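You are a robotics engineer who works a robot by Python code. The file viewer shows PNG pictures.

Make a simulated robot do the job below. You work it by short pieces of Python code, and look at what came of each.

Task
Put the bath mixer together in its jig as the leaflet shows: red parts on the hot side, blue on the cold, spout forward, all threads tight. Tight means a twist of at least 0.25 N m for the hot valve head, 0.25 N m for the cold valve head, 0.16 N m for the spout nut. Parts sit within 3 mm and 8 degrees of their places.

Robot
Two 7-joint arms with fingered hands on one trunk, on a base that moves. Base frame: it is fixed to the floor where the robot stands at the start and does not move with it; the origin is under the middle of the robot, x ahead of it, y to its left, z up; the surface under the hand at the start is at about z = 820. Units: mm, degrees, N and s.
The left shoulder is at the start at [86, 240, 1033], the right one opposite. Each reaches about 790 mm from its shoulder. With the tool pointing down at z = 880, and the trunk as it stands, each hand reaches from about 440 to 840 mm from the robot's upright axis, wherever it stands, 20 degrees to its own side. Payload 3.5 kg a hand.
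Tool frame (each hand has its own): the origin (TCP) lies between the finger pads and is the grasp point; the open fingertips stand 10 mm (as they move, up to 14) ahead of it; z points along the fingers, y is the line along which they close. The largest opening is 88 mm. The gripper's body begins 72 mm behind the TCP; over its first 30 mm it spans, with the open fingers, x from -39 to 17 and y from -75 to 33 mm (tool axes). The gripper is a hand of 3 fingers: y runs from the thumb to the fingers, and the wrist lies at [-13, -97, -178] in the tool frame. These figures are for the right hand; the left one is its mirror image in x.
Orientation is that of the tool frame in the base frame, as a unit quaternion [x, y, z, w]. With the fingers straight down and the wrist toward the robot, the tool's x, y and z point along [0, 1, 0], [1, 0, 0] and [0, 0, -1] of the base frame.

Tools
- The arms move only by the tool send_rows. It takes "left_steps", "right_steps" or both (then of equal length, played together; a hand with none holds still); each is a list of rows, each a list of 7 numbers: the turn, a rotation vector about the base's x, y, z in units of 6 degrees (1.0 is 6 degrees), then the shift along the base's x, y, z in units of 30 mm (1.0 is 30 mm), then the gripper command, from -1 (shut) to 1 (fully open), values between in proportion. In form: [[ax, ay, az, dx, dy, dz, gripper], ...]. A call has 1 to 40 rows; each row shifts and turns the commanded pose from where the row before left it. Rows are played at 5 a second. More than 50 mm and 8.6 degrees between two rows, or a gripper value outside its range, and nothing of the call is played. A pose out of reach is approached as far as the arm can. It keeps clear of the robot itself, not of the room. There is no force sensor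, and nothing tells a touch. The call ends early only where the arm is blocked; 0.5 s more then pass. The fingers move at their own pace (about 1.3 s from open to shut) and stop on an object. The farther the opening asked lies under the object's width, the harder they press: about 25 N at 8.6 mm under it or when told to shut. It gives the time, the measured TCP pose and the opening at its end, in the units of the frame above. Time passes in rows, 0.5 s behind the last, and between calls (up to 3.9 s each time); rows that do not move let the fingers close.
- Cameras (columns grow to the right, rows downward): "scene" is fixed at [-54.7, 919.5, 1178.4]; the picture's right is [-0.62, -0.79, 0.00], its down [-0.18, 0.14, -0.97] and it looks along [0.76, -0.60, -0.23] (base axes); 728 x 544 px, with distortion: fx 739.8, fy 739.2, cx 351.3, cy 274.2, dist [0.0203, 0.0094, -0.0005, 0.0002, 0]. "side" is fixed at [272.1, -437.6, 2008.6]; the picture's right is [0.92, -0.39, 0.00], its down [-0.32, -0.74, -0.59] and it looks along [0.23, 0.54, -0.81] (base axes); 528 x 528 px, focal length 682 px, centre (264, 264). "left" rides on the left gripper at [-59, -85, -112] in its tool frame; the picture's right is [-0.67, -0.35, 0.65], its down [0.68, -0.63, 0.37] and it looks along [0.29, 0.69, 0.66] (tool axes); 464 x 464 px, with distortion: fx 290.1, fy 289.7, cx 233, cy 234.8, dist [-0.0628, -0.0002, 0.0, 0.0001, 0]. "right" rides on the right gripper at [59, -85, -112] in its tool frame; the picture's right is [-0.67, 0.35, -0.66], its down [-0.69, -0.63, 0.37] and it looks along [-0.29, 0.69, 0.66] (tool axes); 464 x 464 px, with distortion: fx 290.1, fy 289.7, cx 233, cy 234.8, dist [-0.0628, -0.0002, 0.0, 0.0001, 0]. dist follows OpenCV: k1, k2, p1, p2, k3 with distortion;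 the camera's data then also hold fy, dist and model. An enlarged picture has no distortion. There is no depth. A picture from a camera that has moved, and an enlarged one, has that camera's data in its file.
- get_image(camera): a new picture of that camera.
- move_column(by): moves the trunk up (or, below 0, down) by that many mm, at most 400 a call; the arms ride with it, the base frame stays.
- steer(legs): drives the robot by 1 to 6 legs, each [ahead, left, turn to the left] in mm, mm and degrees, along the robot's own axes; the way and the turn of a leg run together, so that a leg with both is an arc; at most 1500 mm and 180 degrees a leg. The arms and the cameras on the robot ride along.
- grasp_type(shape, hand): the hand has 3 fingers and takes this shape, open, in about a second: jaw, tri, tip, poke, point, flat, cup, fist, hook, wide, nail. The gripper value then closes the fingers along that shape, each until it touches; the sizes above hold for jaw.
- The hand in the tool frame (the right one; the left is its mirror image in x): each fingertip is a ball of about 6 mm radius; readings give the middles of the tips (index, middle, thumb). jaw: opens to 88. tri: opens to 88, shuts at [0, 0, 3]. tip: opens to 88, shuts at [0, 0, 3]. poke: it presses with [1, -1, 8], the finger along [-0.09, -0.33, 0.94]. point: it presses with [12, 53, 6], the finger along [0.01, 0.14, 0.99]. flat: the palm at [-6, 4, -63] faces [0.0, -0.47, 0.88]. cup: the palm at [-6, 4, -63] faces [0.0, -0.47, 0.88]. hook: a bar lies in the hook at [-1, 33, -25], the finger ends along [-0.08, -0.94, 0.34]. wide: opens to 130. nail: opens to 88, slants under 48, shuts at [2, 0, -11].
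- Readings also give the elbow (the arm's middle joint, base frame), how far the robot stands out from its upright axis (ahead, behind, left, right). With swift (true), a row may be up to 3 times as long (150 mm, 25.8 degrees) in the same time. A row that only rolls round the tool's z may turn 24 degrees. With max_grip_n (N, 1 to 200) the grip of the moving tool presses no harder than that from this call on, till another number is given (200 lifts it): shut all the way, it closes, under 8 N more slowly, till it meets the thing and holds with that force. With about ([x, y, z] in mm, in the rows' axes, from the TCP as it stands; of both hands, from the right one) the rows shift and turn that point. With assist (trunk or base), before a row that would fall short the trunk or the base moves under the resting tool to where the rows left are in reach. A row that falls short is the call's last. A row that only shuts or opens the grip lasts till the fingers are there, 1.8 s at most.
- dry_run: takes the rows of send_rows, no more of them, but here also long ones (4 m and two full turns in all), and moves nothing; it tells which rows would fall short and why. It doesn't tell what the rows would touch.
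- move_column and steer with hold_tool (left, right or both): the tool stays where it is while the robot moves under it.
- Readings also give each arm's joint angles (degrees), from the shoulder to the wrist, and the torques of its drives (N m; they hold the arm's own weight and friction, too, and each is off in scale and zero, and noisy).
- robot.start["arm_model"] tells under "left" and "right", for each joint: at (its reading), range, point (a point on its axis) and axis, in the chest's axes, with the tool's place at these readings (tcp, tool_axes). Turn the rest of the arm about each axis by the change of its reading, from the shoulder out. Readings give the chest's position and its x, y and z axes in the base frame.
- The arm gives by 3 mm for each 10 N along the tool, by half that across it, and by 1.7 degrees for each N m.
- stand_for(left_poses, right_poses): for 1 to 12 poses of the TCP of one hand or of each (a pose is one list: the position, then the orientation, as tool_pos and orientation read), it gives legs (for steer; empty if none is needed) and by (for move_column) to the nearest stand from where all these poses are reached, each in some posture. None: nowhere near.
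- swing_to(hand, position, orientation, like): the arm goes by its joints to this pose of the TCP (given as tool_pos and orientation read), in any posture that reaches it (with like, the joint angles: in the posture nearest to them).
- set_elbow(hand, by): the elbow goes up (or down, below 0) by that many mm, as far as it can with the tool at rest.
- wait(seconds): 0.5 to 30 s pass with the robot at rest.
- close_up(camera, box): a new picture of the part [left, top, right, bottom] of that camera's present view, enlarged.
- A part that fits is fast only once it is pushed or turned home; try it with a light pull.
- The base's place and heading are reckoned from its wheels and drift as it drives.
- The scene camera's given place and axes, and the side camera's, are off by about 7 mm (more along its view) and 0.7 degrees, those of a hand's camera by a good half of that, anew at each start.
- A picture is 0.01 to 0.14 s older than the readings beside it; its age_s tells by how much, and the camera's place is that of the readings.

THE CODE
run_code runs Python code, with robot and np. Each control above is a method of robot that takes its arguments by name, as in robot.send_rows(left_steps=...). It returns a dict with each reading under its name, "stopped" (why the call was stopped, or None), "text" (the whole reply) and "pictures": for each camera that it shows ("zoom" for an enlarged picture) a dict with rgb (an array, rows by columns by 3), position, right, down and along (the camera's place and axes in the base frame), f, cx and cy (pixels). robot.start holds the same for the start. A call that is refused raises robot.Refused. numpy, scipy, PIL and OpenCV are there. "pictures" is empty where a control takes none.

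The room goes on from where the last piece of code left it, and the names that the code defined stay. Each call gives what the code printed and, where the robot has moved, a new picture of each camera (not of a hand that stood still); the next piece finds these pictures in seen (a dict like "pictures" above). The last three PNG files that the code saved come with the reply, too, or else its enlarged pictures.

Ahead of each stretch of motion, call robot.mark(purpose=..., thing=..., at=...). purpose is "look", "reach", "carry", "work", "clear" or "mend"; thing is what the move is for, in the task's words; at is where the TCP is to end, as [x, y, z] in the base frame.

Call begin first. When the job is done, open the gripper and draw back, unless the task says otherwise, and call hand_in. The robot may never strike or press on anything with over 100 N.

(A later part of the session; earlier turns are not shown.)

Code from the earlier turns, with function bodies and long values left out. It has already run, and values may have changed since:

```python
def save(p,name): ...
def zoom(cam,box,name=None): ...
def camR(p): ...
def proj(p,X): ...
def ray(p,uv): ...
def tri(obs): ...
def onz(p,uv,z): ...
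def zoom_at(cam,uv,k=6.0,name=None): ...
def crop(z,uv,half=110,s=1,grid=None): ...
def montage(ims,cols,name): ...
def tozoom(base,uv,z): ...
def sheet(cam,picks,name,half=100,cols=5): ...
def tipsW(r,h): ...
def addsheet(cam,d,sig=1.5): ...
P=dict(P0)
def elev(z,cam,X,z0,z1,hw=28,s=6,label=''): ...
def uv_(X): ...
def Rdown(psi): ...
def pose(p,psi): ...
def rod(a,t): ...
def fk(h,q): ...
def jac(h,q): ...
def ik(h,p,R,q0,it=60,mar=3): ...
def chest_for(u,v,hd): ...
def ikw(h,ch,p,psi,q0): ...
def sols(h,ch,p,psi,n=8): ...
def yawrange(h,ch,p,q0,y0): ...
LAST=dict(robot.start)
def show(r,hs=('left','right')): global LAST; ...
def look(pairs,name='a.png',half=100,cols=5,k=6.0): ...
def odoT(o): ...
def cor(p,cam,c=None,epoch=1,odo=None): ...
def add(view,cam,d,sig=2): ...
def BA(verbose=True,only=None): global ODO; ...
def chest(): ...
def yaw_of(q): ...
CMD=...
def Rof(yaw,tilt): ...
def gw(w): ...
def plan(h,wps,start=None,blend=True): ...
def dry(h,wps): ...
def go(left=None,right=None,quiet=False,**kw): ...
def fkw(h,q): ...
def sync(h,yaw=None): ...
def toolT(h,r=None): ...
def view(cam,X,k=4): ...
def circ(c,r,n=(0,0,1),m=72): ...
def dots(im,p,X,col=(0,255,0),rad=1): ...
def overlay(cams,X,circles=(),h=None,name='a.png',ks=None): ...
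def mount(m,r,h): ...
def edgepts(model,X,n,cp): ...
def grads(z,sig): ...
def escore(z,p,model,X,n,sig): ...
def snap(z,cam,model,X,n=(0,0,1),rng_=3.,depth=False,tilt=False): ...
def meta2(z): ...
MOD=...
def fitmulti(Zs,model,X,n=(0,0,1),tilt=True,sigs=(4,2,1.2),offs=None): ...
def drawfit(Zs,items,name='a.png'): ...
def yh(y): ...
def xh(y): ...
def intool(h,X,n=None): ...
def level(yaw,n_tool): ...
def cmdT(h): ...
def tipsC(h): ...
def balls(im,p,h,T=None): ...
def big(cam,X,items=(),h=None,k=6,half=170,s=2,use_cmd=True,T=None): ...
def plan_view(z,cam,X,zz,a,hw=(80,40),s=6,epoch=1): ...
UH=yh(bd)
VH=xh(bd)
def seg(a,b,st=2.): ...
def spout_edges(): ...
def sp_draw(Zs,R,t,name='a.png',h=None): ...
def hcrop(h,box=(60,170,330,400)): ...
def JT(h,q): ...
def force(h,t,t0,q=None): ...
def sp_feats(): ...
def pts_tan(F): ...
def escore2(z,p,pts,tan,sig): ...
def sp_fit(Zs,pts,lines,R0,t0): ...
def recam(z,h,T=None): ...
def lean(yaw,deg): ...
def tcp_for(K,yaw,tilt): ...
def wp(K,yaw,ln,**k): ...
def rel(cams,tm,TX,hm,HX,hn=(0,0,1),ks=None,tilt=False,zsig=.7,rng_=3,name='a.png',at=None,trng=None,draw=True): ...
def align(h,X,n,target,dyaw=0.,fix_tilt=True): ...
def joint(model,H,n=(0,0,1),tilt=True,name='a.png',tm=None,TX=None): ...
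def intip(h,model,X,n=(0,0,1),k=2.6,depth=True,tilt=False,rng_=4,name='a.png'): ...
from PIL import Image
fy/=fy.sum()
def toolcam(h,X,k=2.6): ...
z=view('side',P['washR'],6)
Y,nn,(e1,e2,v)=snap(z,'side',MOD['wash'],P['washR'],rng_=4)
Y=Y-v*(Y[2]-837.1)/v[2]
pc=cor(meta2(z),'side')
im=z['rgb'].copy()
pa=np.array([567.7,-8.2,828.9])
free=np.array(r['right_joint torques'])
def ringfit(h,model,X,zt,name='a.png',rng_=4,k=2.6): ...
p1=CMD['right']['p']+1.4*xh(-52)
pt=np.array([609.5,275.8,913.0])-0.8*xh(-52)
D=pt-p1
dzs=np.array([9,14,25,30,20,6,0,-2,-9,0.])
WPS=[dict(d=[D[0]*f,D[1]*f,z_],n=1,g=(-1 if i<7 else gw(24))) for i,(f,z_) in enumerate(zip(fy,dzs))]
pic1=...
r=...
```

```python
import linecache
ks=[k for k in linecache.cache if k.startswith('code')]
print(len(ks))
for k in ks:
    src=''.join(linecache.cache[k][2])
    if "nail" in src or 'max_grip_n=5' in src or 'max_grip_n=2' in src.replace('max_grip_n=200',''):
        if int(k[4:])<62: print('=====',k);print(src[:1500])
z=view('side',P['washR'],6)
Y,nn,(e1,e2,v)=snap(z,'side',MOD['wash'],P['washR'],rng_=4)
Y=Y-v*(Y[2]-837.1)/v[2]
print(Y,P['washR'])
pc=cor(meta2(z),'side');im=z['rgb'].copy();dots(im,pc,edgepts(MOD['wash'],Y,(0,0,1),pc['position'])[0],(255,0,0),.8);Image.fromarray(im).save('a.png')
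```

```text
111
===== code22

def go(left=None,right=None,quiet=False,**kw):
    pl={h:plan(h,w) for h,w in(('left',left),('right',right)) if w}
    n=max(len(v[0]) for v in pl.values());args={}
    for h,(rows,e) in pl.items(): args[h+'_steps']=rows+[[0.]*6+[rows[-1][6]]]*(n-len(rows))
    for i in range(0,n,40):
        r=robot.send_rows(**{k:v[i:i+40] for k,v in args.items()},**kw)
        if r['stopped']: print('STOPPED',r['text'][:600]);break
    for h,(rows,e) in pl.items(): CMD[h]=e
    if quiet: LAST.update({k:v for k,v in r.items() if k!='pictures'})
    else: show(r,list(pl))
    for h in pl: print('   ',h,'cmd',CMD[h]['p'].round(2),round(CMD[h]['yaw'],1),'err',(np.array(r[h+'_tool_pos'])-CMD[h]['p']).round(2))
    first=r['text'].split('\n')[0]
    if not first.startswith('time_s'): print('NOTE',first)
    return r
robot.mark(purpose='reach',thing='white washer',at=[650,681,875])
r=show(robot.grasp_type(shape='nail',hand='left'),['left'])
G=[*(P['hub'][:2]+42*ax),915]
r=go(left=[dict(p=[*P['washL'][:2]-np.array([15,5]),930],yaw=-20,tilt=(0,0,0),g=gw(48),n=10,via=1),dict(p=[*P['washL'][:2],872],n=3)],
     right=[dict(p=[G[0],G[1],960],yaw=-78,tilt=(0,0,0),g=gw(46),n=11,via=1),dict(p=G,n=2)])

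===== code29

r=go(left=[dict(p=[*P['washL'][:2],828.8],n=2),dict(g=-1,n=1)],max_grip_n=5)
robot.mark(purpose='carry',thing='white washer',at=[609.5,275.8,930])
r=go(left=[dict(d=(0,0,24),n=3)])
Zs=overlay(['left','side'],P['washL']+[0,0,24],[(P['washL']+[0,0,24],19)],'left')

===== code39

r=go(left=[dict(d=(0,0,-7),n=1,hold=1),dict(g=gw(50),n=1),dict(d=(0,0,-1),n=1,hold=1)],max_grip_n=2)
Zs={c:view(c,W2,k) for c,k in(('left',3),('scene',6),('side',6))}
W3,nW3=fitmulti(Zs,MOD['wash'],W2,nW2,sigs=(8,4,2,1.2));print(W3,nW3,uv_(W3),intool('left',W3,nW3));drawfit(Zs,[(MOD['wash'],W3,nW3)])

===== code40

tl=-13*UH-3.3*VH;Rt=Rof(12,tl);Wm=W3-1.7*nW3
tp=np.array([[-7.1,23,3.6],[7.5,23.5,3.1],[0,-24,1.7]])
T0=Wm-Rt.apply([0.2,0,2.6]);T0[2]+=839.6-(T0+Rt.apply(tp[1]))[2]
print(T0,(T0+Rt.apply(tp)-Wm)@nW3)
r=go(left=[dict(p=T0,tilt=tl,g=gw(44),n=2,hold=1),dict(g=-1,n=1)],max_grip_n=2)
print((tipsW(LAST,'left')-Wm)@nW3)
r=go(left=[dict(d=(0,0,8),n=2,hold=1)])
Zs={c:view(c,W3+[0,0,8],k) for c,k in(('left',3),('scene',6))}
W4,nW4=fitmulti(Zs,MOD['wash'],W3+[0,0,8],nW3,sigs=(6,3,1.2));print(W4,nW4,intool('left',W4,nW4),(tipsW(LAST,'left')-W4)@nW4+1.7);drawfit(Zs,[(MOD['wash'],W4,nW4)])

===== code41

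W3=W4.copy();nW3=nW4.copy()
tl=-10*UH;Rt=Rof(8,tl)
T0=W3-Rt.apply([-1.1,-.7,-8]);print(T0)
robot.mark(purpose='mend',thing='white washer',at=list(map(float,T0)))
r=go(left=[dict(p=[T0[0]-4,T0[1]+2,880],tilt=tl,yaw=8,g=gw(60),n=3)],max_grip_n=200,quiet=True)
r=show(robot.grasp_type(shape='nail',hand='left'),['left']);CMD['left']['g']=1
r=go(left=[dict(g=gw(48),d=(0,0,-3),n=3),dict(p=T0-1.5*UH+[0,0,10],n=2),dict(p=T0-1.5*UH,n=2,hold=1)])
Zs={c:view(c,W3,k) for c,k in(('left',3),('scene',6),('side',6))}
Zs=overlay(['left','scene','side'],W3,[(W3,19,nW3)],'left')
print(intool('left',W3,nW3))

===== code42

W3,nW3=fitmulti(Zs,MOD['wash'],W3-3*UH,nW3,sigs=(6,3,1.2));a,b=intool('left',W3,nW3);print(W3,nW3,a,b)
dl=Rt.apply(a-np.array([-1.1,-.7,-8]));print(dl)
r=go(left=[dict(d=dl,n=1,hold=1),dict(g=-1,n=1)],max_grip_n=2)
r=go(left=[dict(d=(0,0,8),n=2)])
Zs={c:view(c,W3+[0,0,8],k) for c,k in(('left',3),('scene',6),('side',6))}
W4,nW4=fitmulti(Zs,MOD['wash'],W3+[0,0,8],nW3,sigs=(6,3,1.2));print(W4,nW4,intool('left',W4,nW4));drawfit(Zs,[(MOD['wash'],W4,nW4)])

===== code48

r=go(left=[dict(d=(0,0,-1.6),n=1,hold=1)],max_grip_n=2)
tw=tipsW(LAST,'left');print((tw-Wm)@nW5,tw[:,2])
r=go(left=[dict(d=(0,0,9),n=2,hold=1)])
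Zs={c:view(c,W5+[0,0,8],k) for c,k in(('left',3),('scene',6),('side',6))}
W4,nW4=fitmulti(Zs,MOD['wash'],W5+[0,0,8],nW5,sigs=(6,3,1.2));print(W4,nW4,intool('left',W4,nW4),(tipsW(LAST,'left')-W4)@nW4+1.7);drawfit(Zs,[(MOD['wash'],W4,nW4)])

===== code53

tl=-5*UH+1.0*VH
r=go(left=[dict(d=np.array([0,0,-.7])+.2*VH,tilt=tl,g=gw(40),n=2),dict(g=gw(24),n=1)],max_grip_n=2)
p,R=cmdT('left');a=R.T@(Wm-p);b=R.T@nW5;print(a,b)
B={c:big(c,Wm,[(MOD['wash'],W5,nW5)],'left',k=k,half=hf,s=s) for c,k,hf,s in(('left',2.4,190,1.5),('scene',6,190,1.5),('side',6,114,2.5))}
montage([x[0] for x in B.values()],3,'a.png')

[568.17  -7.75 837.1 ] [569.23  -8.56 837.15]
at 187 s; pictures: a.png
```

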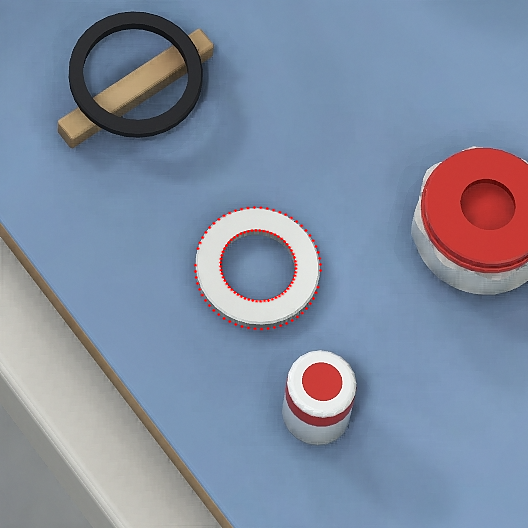

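```python
P['washR']=Y.copy()
z=view('side',[560,-120,833.6],3.2);pc=cor(meta2(z),'side')
im=np.array(Image.fromarray(z['rgb']).resize((1056,1056),Image.BICUBIC))
for i in range(0,1056,100): im[i,::6]=(255,255,0);im[::6,i]=(255,255,0)
Image.fromarray(im).save('a.png');zc=z;pcc=pc
for k in('washR','cartR','hdlR','seal','oR'): print(k,uv_(P[k]),proj(pc,P[k])*2)
```

```text
washR [-100. -269.  837.] [[377.37 321.16]]
cartR [-114. -315.  859.] [[445.92 445.6 ]]
hdlR [ -37. -299.  856.] [[621.87 256.  ]]
seal [  -1. -378.  843.] [[897.25 421.61]]
oR [ -94. -198.  845.] [[246.52 115.8 ]]
at 187 s; pictures: a.png
```

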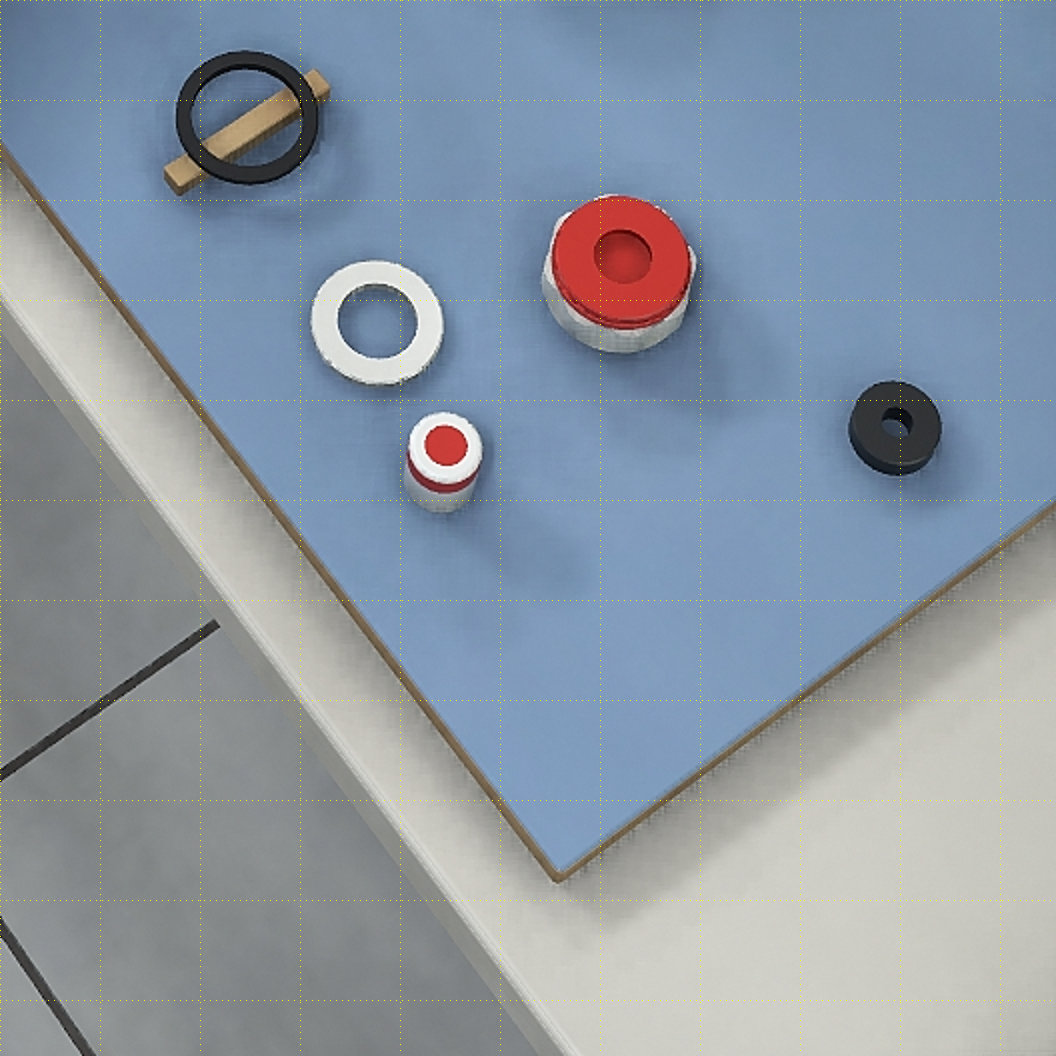

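```python
for px in[(560,871),(5,145),(1050,499),(558,882),(215,585),(580,1050)]:
    for zz_ in(833.6,820):
        X=onz(pcc,np.array(px)/2,zz_);d=X-P['post'];print(px,zz_,X.round(1),round(d@UH,1),round(d@VH,1))
z=view('side',[546,-164,833.6],8);Image.fromarray(z['rgb']).resize((792,792),Image.BICUBIC).save('a.png')
z=robot.close_up(camera='scene',box=[20,400,180,540]);Image.fromarray(z['pictures']['zoom']['rgb']).save('b.png')
```

```text
(560, 871) 833.6 [ 546.2 -166.2  833.6] -154.4 -418.9
(560, 871) 820 [ 549.3 -163.   820. ] -150.7 -416.5
(5, 145) 833.6 [492.2  86.4 833.6] -154.4 -160.7
(5, 145) 820 [494.7  92.4 820. ] -150.7 -155.3
(1050, 499) 833.6 [ 719.5 -128.6  833.6] 22.8 -418.4
(1050, 499) 820 [ 724.6 -125.   820. ] 28.6 -416.0
(558, 882) 833.6 [ 544.4 -168.5  833.6] -156.7 -420.8
(558, 882) 820 [ 547.5 -165.4  820. ] -153.0 -418.5
(215, 585) 833.6 [494.1 -58.8 833.6] -182.9 -303.1
(215, 585) 820 [496.6 -54.5 820. ] -179.6 -299.3
(580, 1050) 833.6 [ 530.1 -209.2  833.6] -179.2 -457.6
(580, 1050) 820 [ 533.  -206.6  820. ] -175.9 -455.7
at 187 s; pictures: a.png, b.png
```

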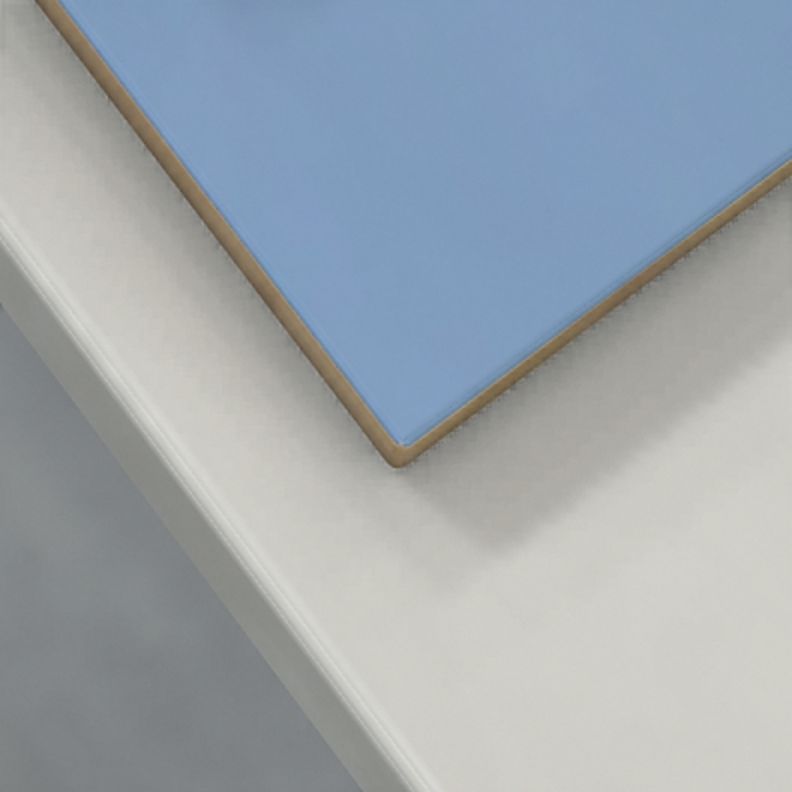

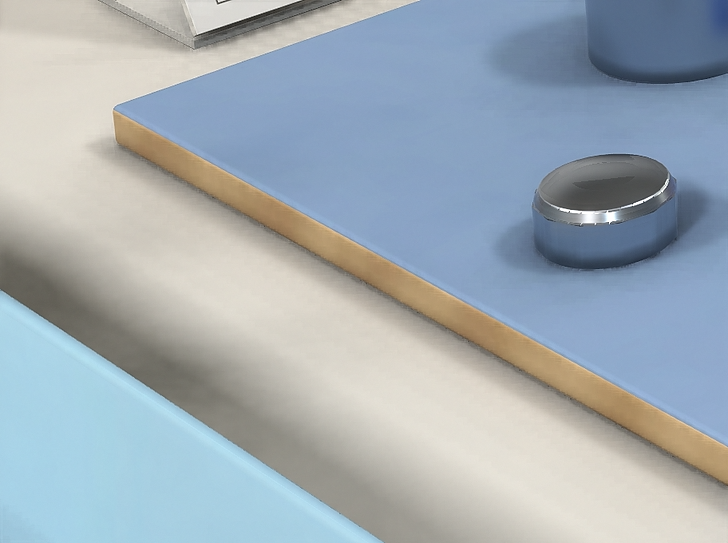

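```python
def UV(u,v,z): return np.array([*(P['post'][:2]+u*UH[:2]+v*VH[:2]),z])
def uv2(X): d=np.array(X)-P['post']; return np.round([d@UH,d@VH,X[2]],1)
ER=np.array([0.4,-1.6,0])
robot.mark(purpose='mend',thing='second white washer',at=[568,-6,842])
r=robot.grasp_type(shape='tip',hand='right');CMD['right']['g']=1;print(r['stopped'])
pn=np.array([*P['washR'][:2],843.5])-ER
r=go(right=[dict(d=[0,0,36],n=1,via=1),dict(p=[590,140,945],g=-.2,via=1),dict(p=pn+[0,4,45],g=-1,via=1),dict(p=pn+[0,0,12],n=1),dict(p=pn+[0,0,3],n=1)],quiet=True,max_grip_n=9)
free=np.array(r['right_joint torques']);print(r['right_width'],r['right_fingertips'])
Yt=ringfit('right',MOD['wash'],P['washR'],10.6)
```

```text
None
    right cmd [567.77  -6.15 846.5 ] -52 err [-0.17 -0.75  1.4 ]
0.0 [[0.1, 2.8, 2.7], [-7.1, -3.1, -46.3], [-1.3, -4.4, 2.3]]
fit [-1.37  1.49 11.66] at z [-0.85  0.78 10.6 ]
at 192 s; pictures: scene, right, side, a.png
```

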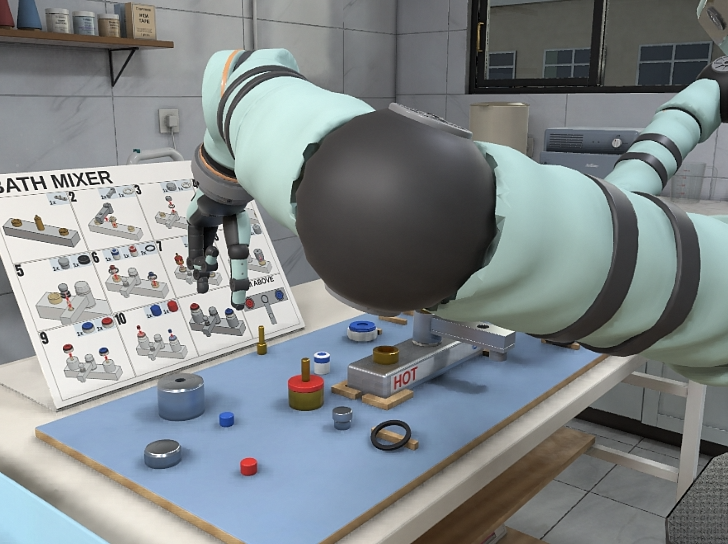

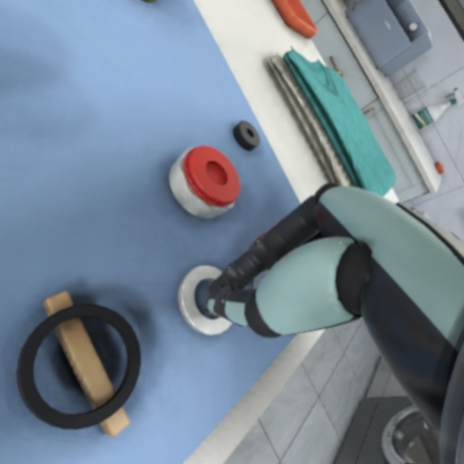

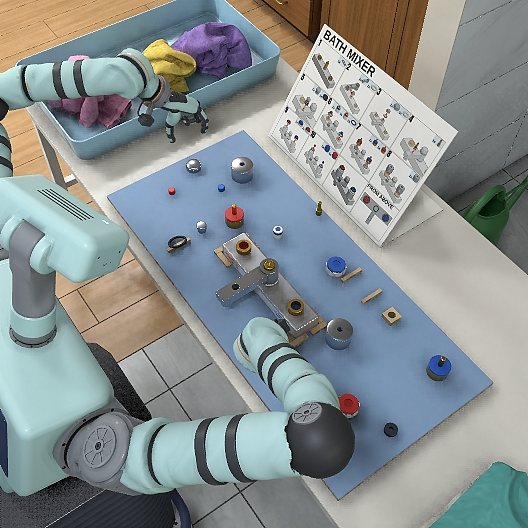

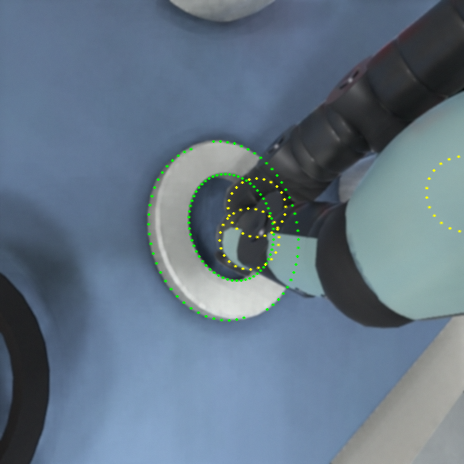

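```python
zd=841.7
E=UV(-145.2,-409.6,zd);E0=UV(-136,-400,zd)
robot.mark(purpose='mend',thing='second white washer',at=(E0-ER).round().tolist())
r=go(right=[dict(p=[*CMD['right']['p'][:2],zd],g=gw(1.5),gnow=1,n=2,hold=1),
 dict(p=UV(-87,-286,zd)-ER,v=14,via=1),dict(p=UV(-81.8,-308.3,zd)-ER,v=14,via=1),dict(p=UV(-79,-326,zd)-ER,v=18,via=1),dict(p=UV(-88,-347,zd)-ER,v=24,via=1),
 dict(p=E0-ER,yaw=-33,v=20)],quiet=True)
print(r['right_width'],r['right_fingertips'],r['right_joint angles'])
Yt=ringfit('right',MOD['wash'],E0*[1,1,0]+[0,0,837.1],6.0)
z=view('side',E0,6);Image.fromarray(z['rgb']).save('b.png')
```

```text
right cmd [ 559.9  -142.21  841.7 ] -33 err [-1.1  -1.49 -0.1 ]
0.0 [[2.4, 1.7, 3.0], [-7.1, -4.1, -41.6], [-6.0, -3.1, 2.8]] [130.6, 115.8, -129.3, 143.0, -159.0, 92.4, -103.1]
fit [-0.13 -3.37  6.3 ] at z [ 0.02 -3.58  6.  ]
at 195 s; pictures: scene, right, side, a.png, b.png
```

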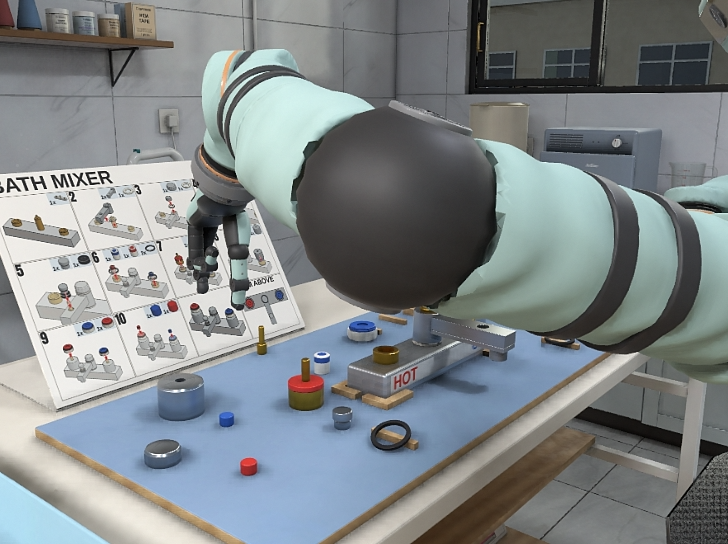

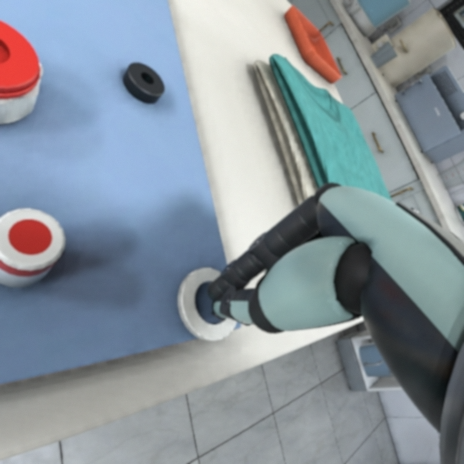

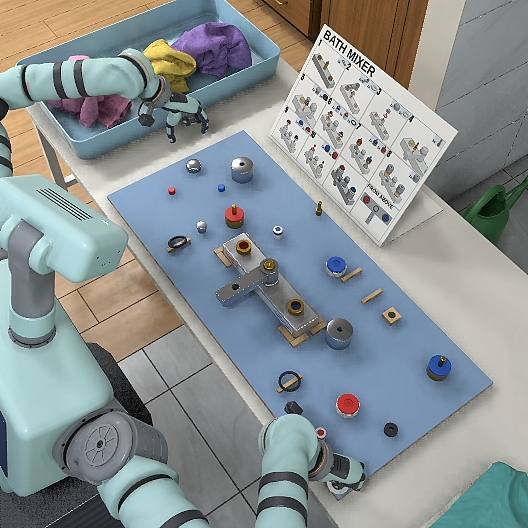

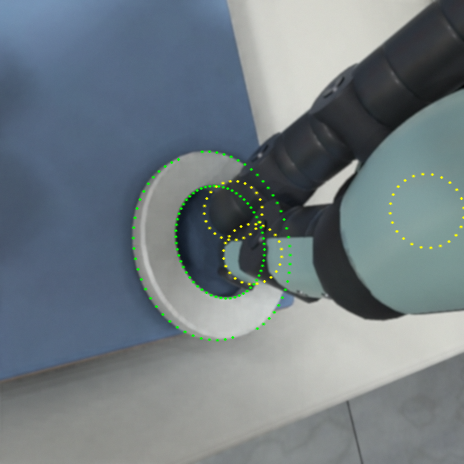

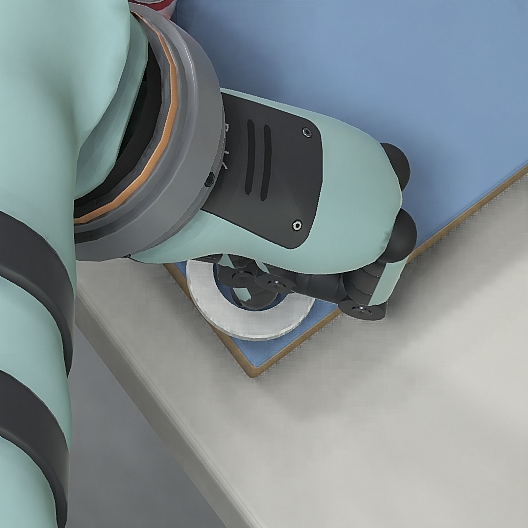

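```python
MOD['washo']=[('c',0,19,'far'),('c',-3.4,19,'near'),('c',0,11.5,'all')]
def wside(X,name='a.png'):
    z=view('side',X,6);Y,nn,(e1,e2,v)=snap(z,'side',MOD['wash'],X,rng_=4);Y=Y-v*(Y[2]-837.1)/v[2]
    pc=cor(meta2(z),'side');im=z['rgb'].copy();dots(im,pc,edgepts(MOD['wash'],Y,(0,0,1),pc['position'])[0],(255,0,0),.8)
    dots(im,pc,np.array([UV(-154.2+t,-418.6,833.6) for t in range(0,60,2)]+[UV(-154.2,-418.6+t,833.6) for t in range(0,60,2)]),(255,255,0),.8)
    Image.fromarray(im).save(name);return Y
p,R=cmdT('right');Wg=p+R@Yt;print(uv2(Wg))
Ws=wside([Wg[0],Wg[1],837.1]);print(Ws,uv2(Ws))
z,pc=toolcam('right',Wg)
im=np.array(Image.fromarray(z['rgb']).resize((928,928),Image.BICUBIC))
for i in range(0,928,100): im[i,::6]=(255,255,0);im[::6,i]=(255,255,0)
Image.fromarray(im).save('b.png')
```

```text
[-138.6 -395.8  835.7]
[ 557.3 -142.6  837.1] [-138.7 -398.2  837.1]
at 195 s; pictures: a.png, b.png
```

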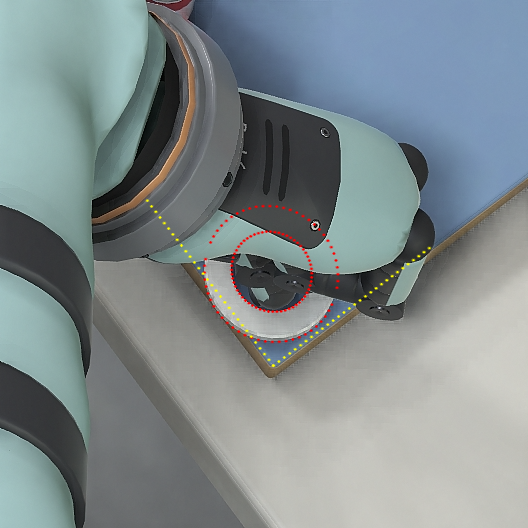

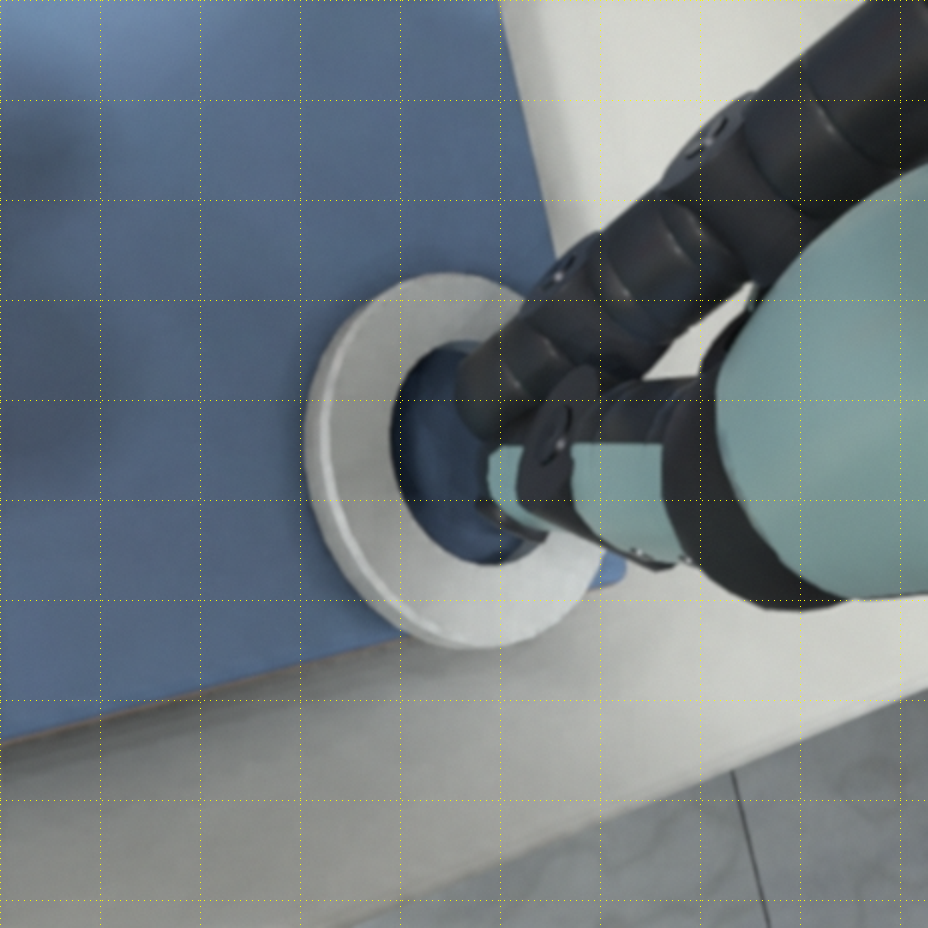

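```python
dd=-5.4*UH-12.2*VH
pe=CMD['right']['p']+dd
robot.mark(purpose='mend',thing='second white washer',at=pe.round().tolist())
r=go(right=[dict(d=dd,n=2,hold=1),dict(d=[0,0,9],n=1,hold=1),dict(d=-3.0*yh(-33),g=gw(52),gnow=1,n=3)],quiet=True,max_grip_n=200)
print(r['right_width'],r['right_fingertips'],r['right_joint angles'])
Ws=wside(UV(-145.2,-409.6,837.1),'b.png');print(Ws,uv2(Ws))
Yt=ringfit('right',MOD['wash'],Ws,15.0)
```

```text
right cmd [ 554.66 -153.64  850.7 ] -33 err [ 1.44 -1.16 -0.2 ]
50.9 [[-0.1, 31.9, 3.7], [-7.7, -3.8, -38.8], [0.2, -32.4, 1.5]] [126.9, 119.1, -124.2, 143.3, -157.7, 92.3, -106.6]
[ 555.4  -156.58  837.1 ] [-143.5 -411.5  837.1]
fit [-2.09 -0.24 15.19] at z [-2.   -0.36 15.  ]
at 198 s; pictures: scene, right, side, b.png, a.png
```

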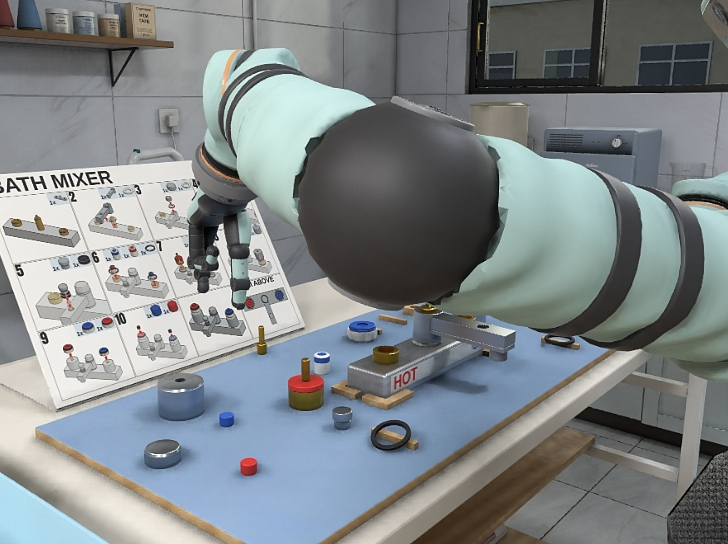

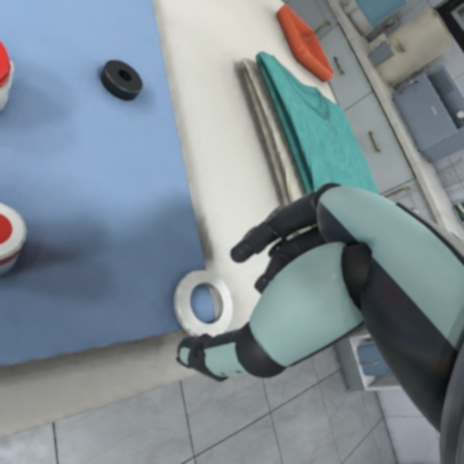

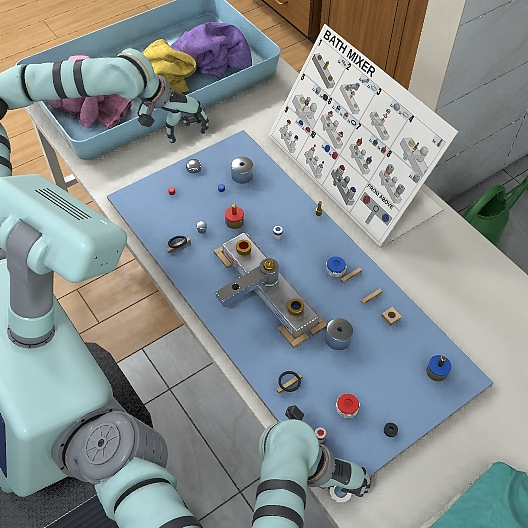

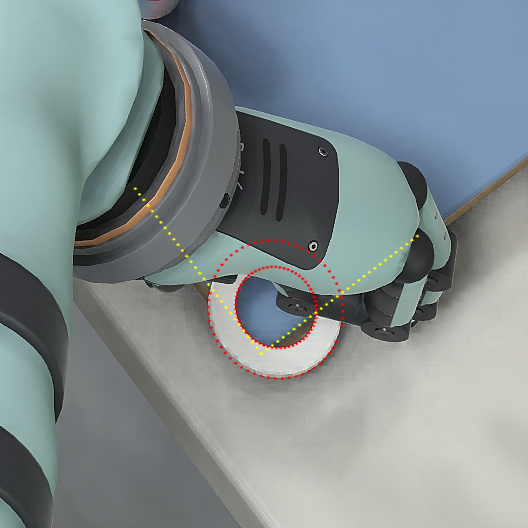

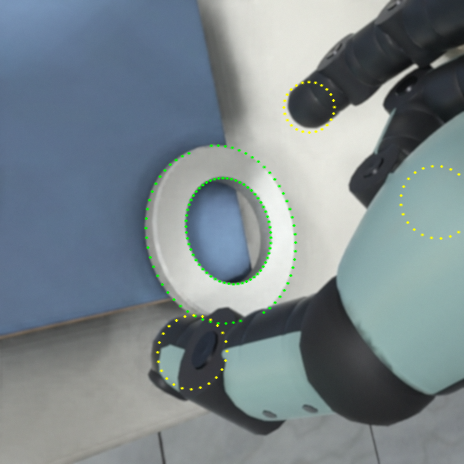

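```python
P['washR']=Ws.copy()
p,R=cmdT('right');Wc=p+R@Yt
pg=Wc-Rof(-27,(0,0,0)).apply([0.7,0,0]);pg[2]=837.1
robot.mark(purpose='reach',thing='second white washer',at=pg.round().tolist())
r=go(right=[dict(p=pg+[0,0,8],yaw=-27,n=1),dict(p=pg,g=gw(45),n=2)],quiet=True)
print(r['right_width'],r['right_fingertips'],r['right_joint angles'])
Yt=ringfit('right',MOD['wash'],Ws,1.1)
z,pc=toolcam('right',Ws)
im=Image.fromarray(z['rgb']).resize((928,928),Image.BICUBIC);im=np.array(im).astype(float);im=(255*(im/255)**.6).astype(np.uint8)
for i in range(0,928,100): im[i,::6]=(255,255,0);im[::6,i]=(255,255,0)
Image.fromarray(im).save('b.png')
```

```text
right cmd [ 552.94 -155.74  837.1 ] -27 err [ 0.56 -0.96  0.7 ]
44.6 [[-0.1, 28.1, 2.7], [-7.7, -3.8, -38.8], [-0.2, -29.6, 2.2]] [124.6, 121.3, -125.6, 143.1, -158.2, 84.3, -108.9]
fit [0.38 0.01 1.79] at z [ 0.74 -0.5   1.1 ]
at 199 s; pictures: scene, right, side, a.png, b.png
```

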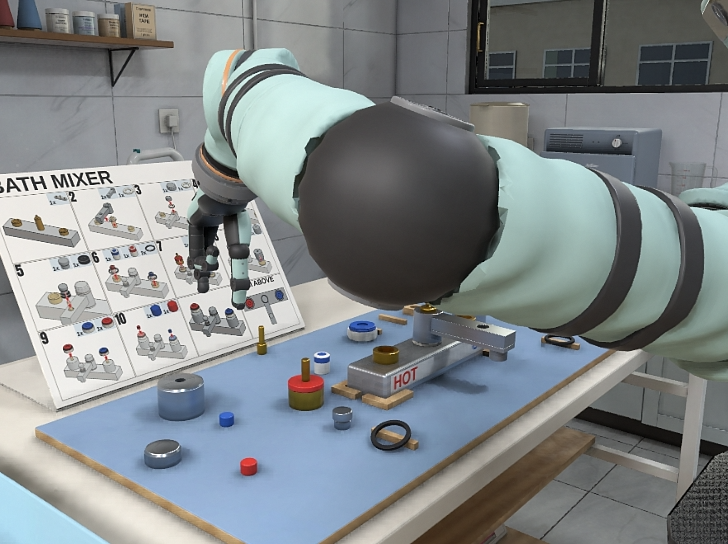

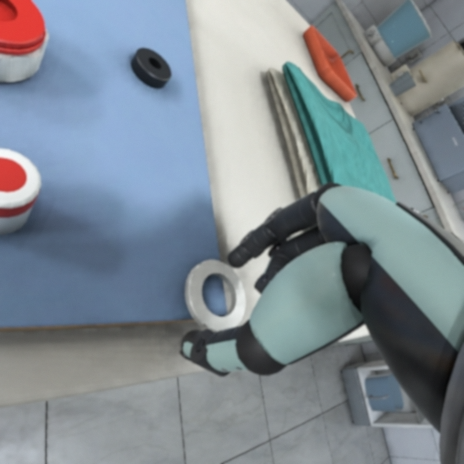

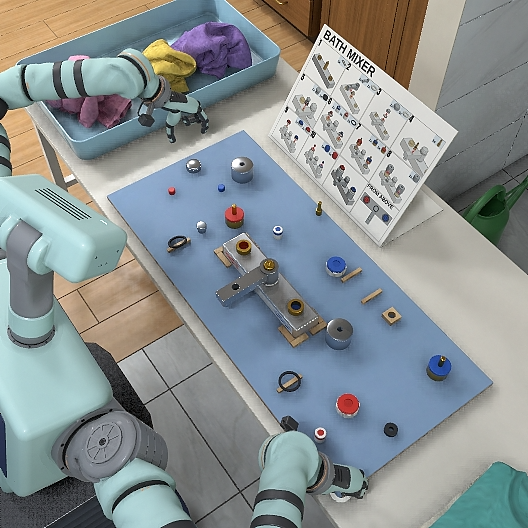

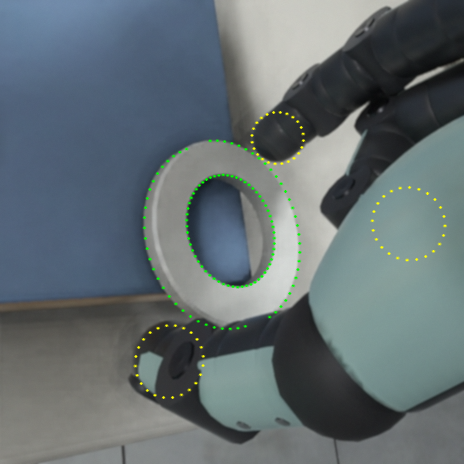

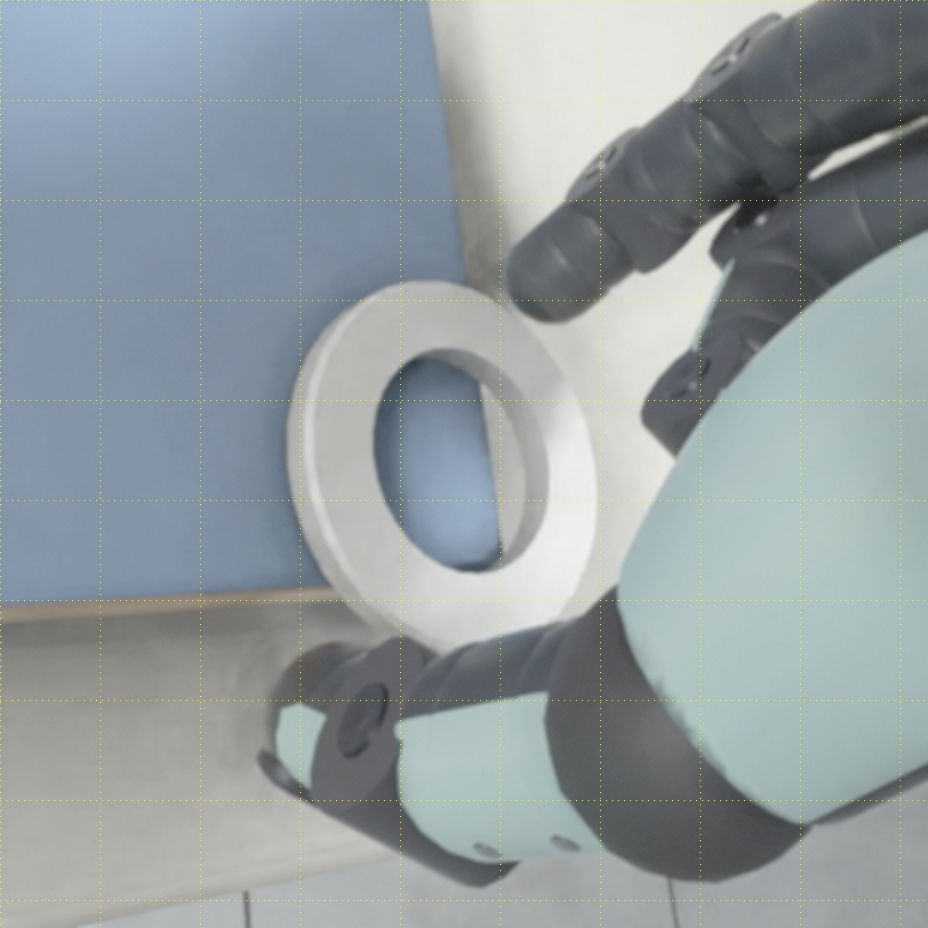

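```python
r=go(right=[dict(d=[0,0,-.6],n=1),dict(g=gw(24),n=1,hold=4)],quiet=True,max_grip_n=2)
print(r['time_s'],r['right_width'],r['right_fingertips'])
if r['right_width']>37.6:
    r=go(right=[dict(n=2)],quiet=True);print(r['time_s'],r['right_width'],r['right_fingertips'])
if 31<r['right_width']<38:
    robot.mark(purpose='carry',thing='second white washer',at=[609,275,925])
    r=go(right=[dict(d=[0,0,4],n=1),dict(d=UV(12,14,4)-UV(0,0,0),n=1),dict(d=UV(10,14,0)-UV(0,0,0),n=1)],quiet=True)
    print(r['time_s'],r['right_width'],r['right_fingertips'])
p,R=cmdT('right');print(intip('right',MOD['wash'],p+R@[.5,0,1.3],tilt=True))
```

```text
right cmd [ 552.94 -155.74  836.5 ] -27 err [ 1.26 -1.16  1.6 ]
200.4 33.5 [[-0.2, 22.9, 4.3], [-6.1, -2.8, -42.5], [0.8, -24.0, 2.2]]
    right cmd [ 568.59 -123.75  844.5 ] -27 err [ 0.61 -0.95  0.2 ]
201.5 33.5 [[-0.2, 22.9, 4.3], [-6.1, -2.8, -42.5], [0.8, -24.0, 2.2]]
(array([0.72, 0.09, 0.6 ]), array([-0.01,  0.04, -1.  ]), array([-0.39,  0.53,  0.75]))
at 201 s; pictures: scene, right, side, a.png
```

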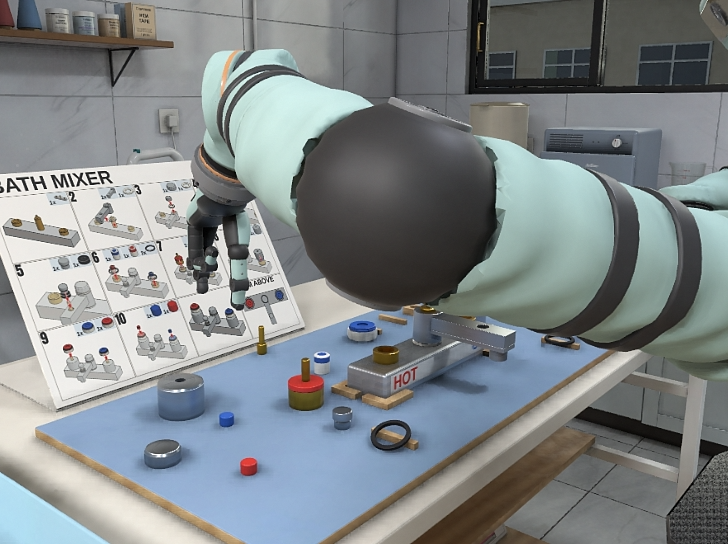

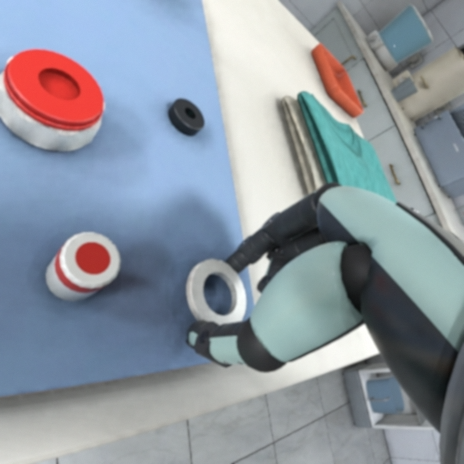

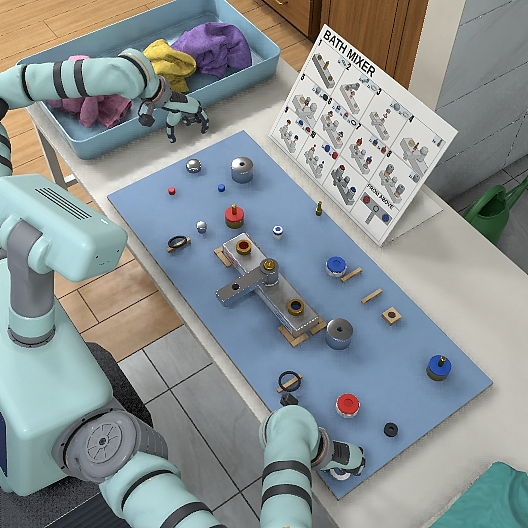

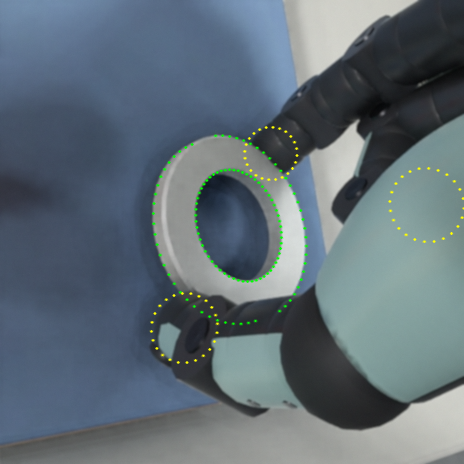

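```python
robot.mark(purpose='carry',thing='second white washer',at=[608,276,925])
pp=np.array([608.5,276.3,925.0])
r=go(right=[dict(d=[0,8,32],n=1,via=1),dict(p=[592,130,935],yaw=-45,via=1),dict(p=pp+[0,-8,20],yaw=-52,v=38,via=1),dict(p=pp+[0,0,16],n=1),dict(p=pp,n=2)],quiet=True)
print(r['time_s'],r['right_width'],r['right_fingertips'])
p,R=cmdT('right');Wt,nWt,v=intip('right',MOD['wash'],p+R@[.7,0,.6],tilt=True,name='a.png');print(Wt,nWt)
MOD['hub2']=[('s',-3,-37,19),('c',-39.8,18.8,'near'),('c',-.8,19,'near'),('s',14,7,4),('c',16.1,2.9,'far')]
print(intip('right',MOD['hub2'],[609.5,275.8,912.8],name='b.png'))
```

```text
right cmd [608.5 276.3 925. ] -52 err [-0.2 -1.3 -0.2]
205.4 33.7 [[-0.2, 22.9, 4.3], [-6.1, -2.8, -42.5], [0.8, -24.0, 2.2]]
[ 0.94 -0.07  0.1 ] [-0.01  0.05 -1.  ]
(array([ 0.15,  2.34, 14.  ]), array([ 0.,  0., -1.]), array([-0.37,  0.51,  0.78]))
at 205 s; pictures: scene, right, side, a.png, b.png
```

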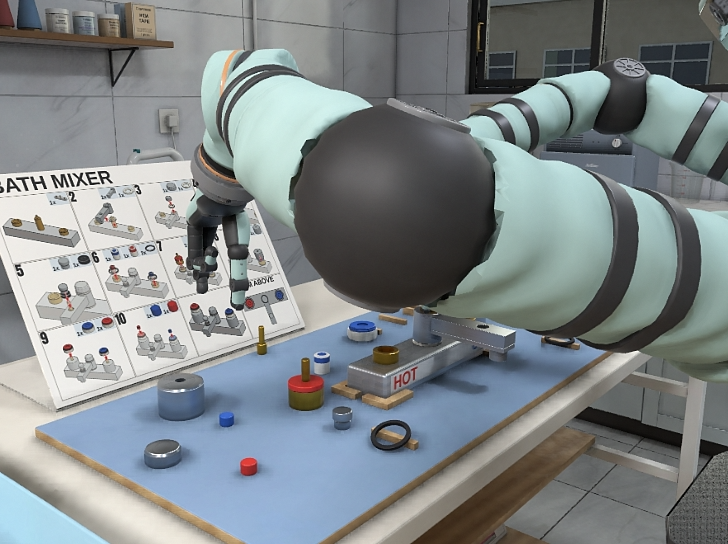

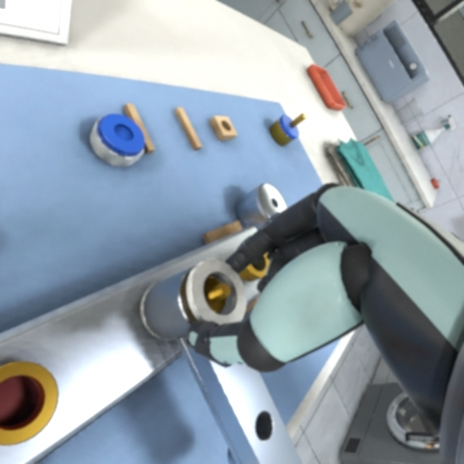

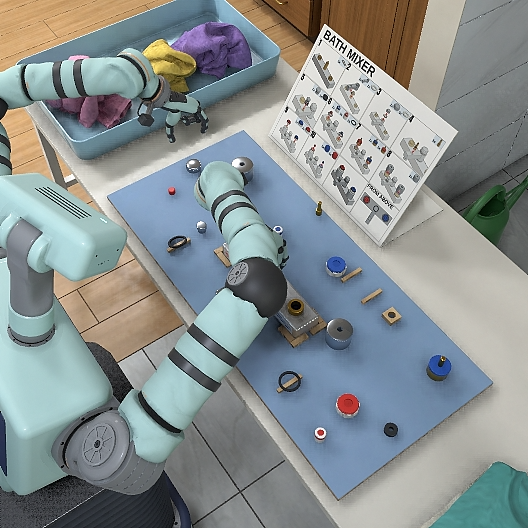

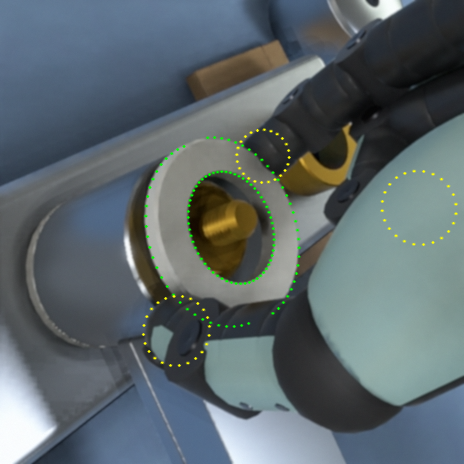

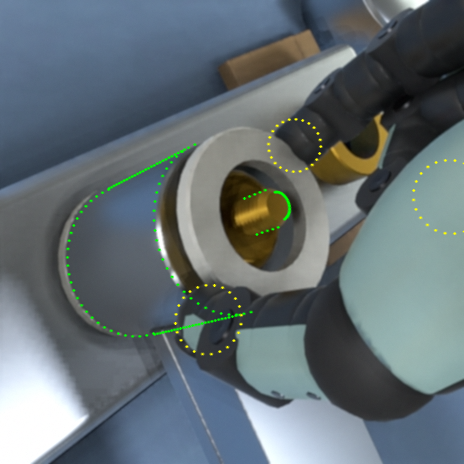

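```python
dd=.4*xh(-52)+.8*yh(-52)
robot.mark(purpose='carry',thing='second white washer',at=[609,276,920])
r=go(right=[dict(d=dd+[0,0,-1],n=1),dict(d=[0,0,-4.6],n=2,hold=1)],quiet=True)
p,R=cmdT('right');print(intip('right',MOD['wash'],p+R@[.7,0,.6],tilt=True,name='b.png'))
robot.mark(purpose='clear',thing='second white washer',at=[609,276,926])
r=go(right=[dict(g=gw(50),n=1,hold=1),dict(d=[0,0,6],n=1)],quiet=True,max_grip_n=200)
p,R=cmdT('right');Wt,nWt,v=intip('right',MOD['wash'],[609.5,275.8,916.2],tilt=True,name='a.png');print(Wt,nWt,p+R@Wt,r['right_width'])
```

```text
right cmd [609.31 275.92 919.4 ] -52 err [ 0.99 -0.12 -0.1 ]
(array([ 0.7 ,  0.09, -0.1 ]), array([-0.02,  0.05, -1.  ]), array([-0.4 ,  0.53,  0.75]))
    right cmd [609.31 275.92 925.4 ] -52 err [ 0.69 -0.72  1.1 ]
[1.27 0.04 9.19] [-0.04 -0.   -1.  ] [610.34 276.67 916.21] 50.9
at 208 s; pictures: scene, right, side, b.png, a.png
```

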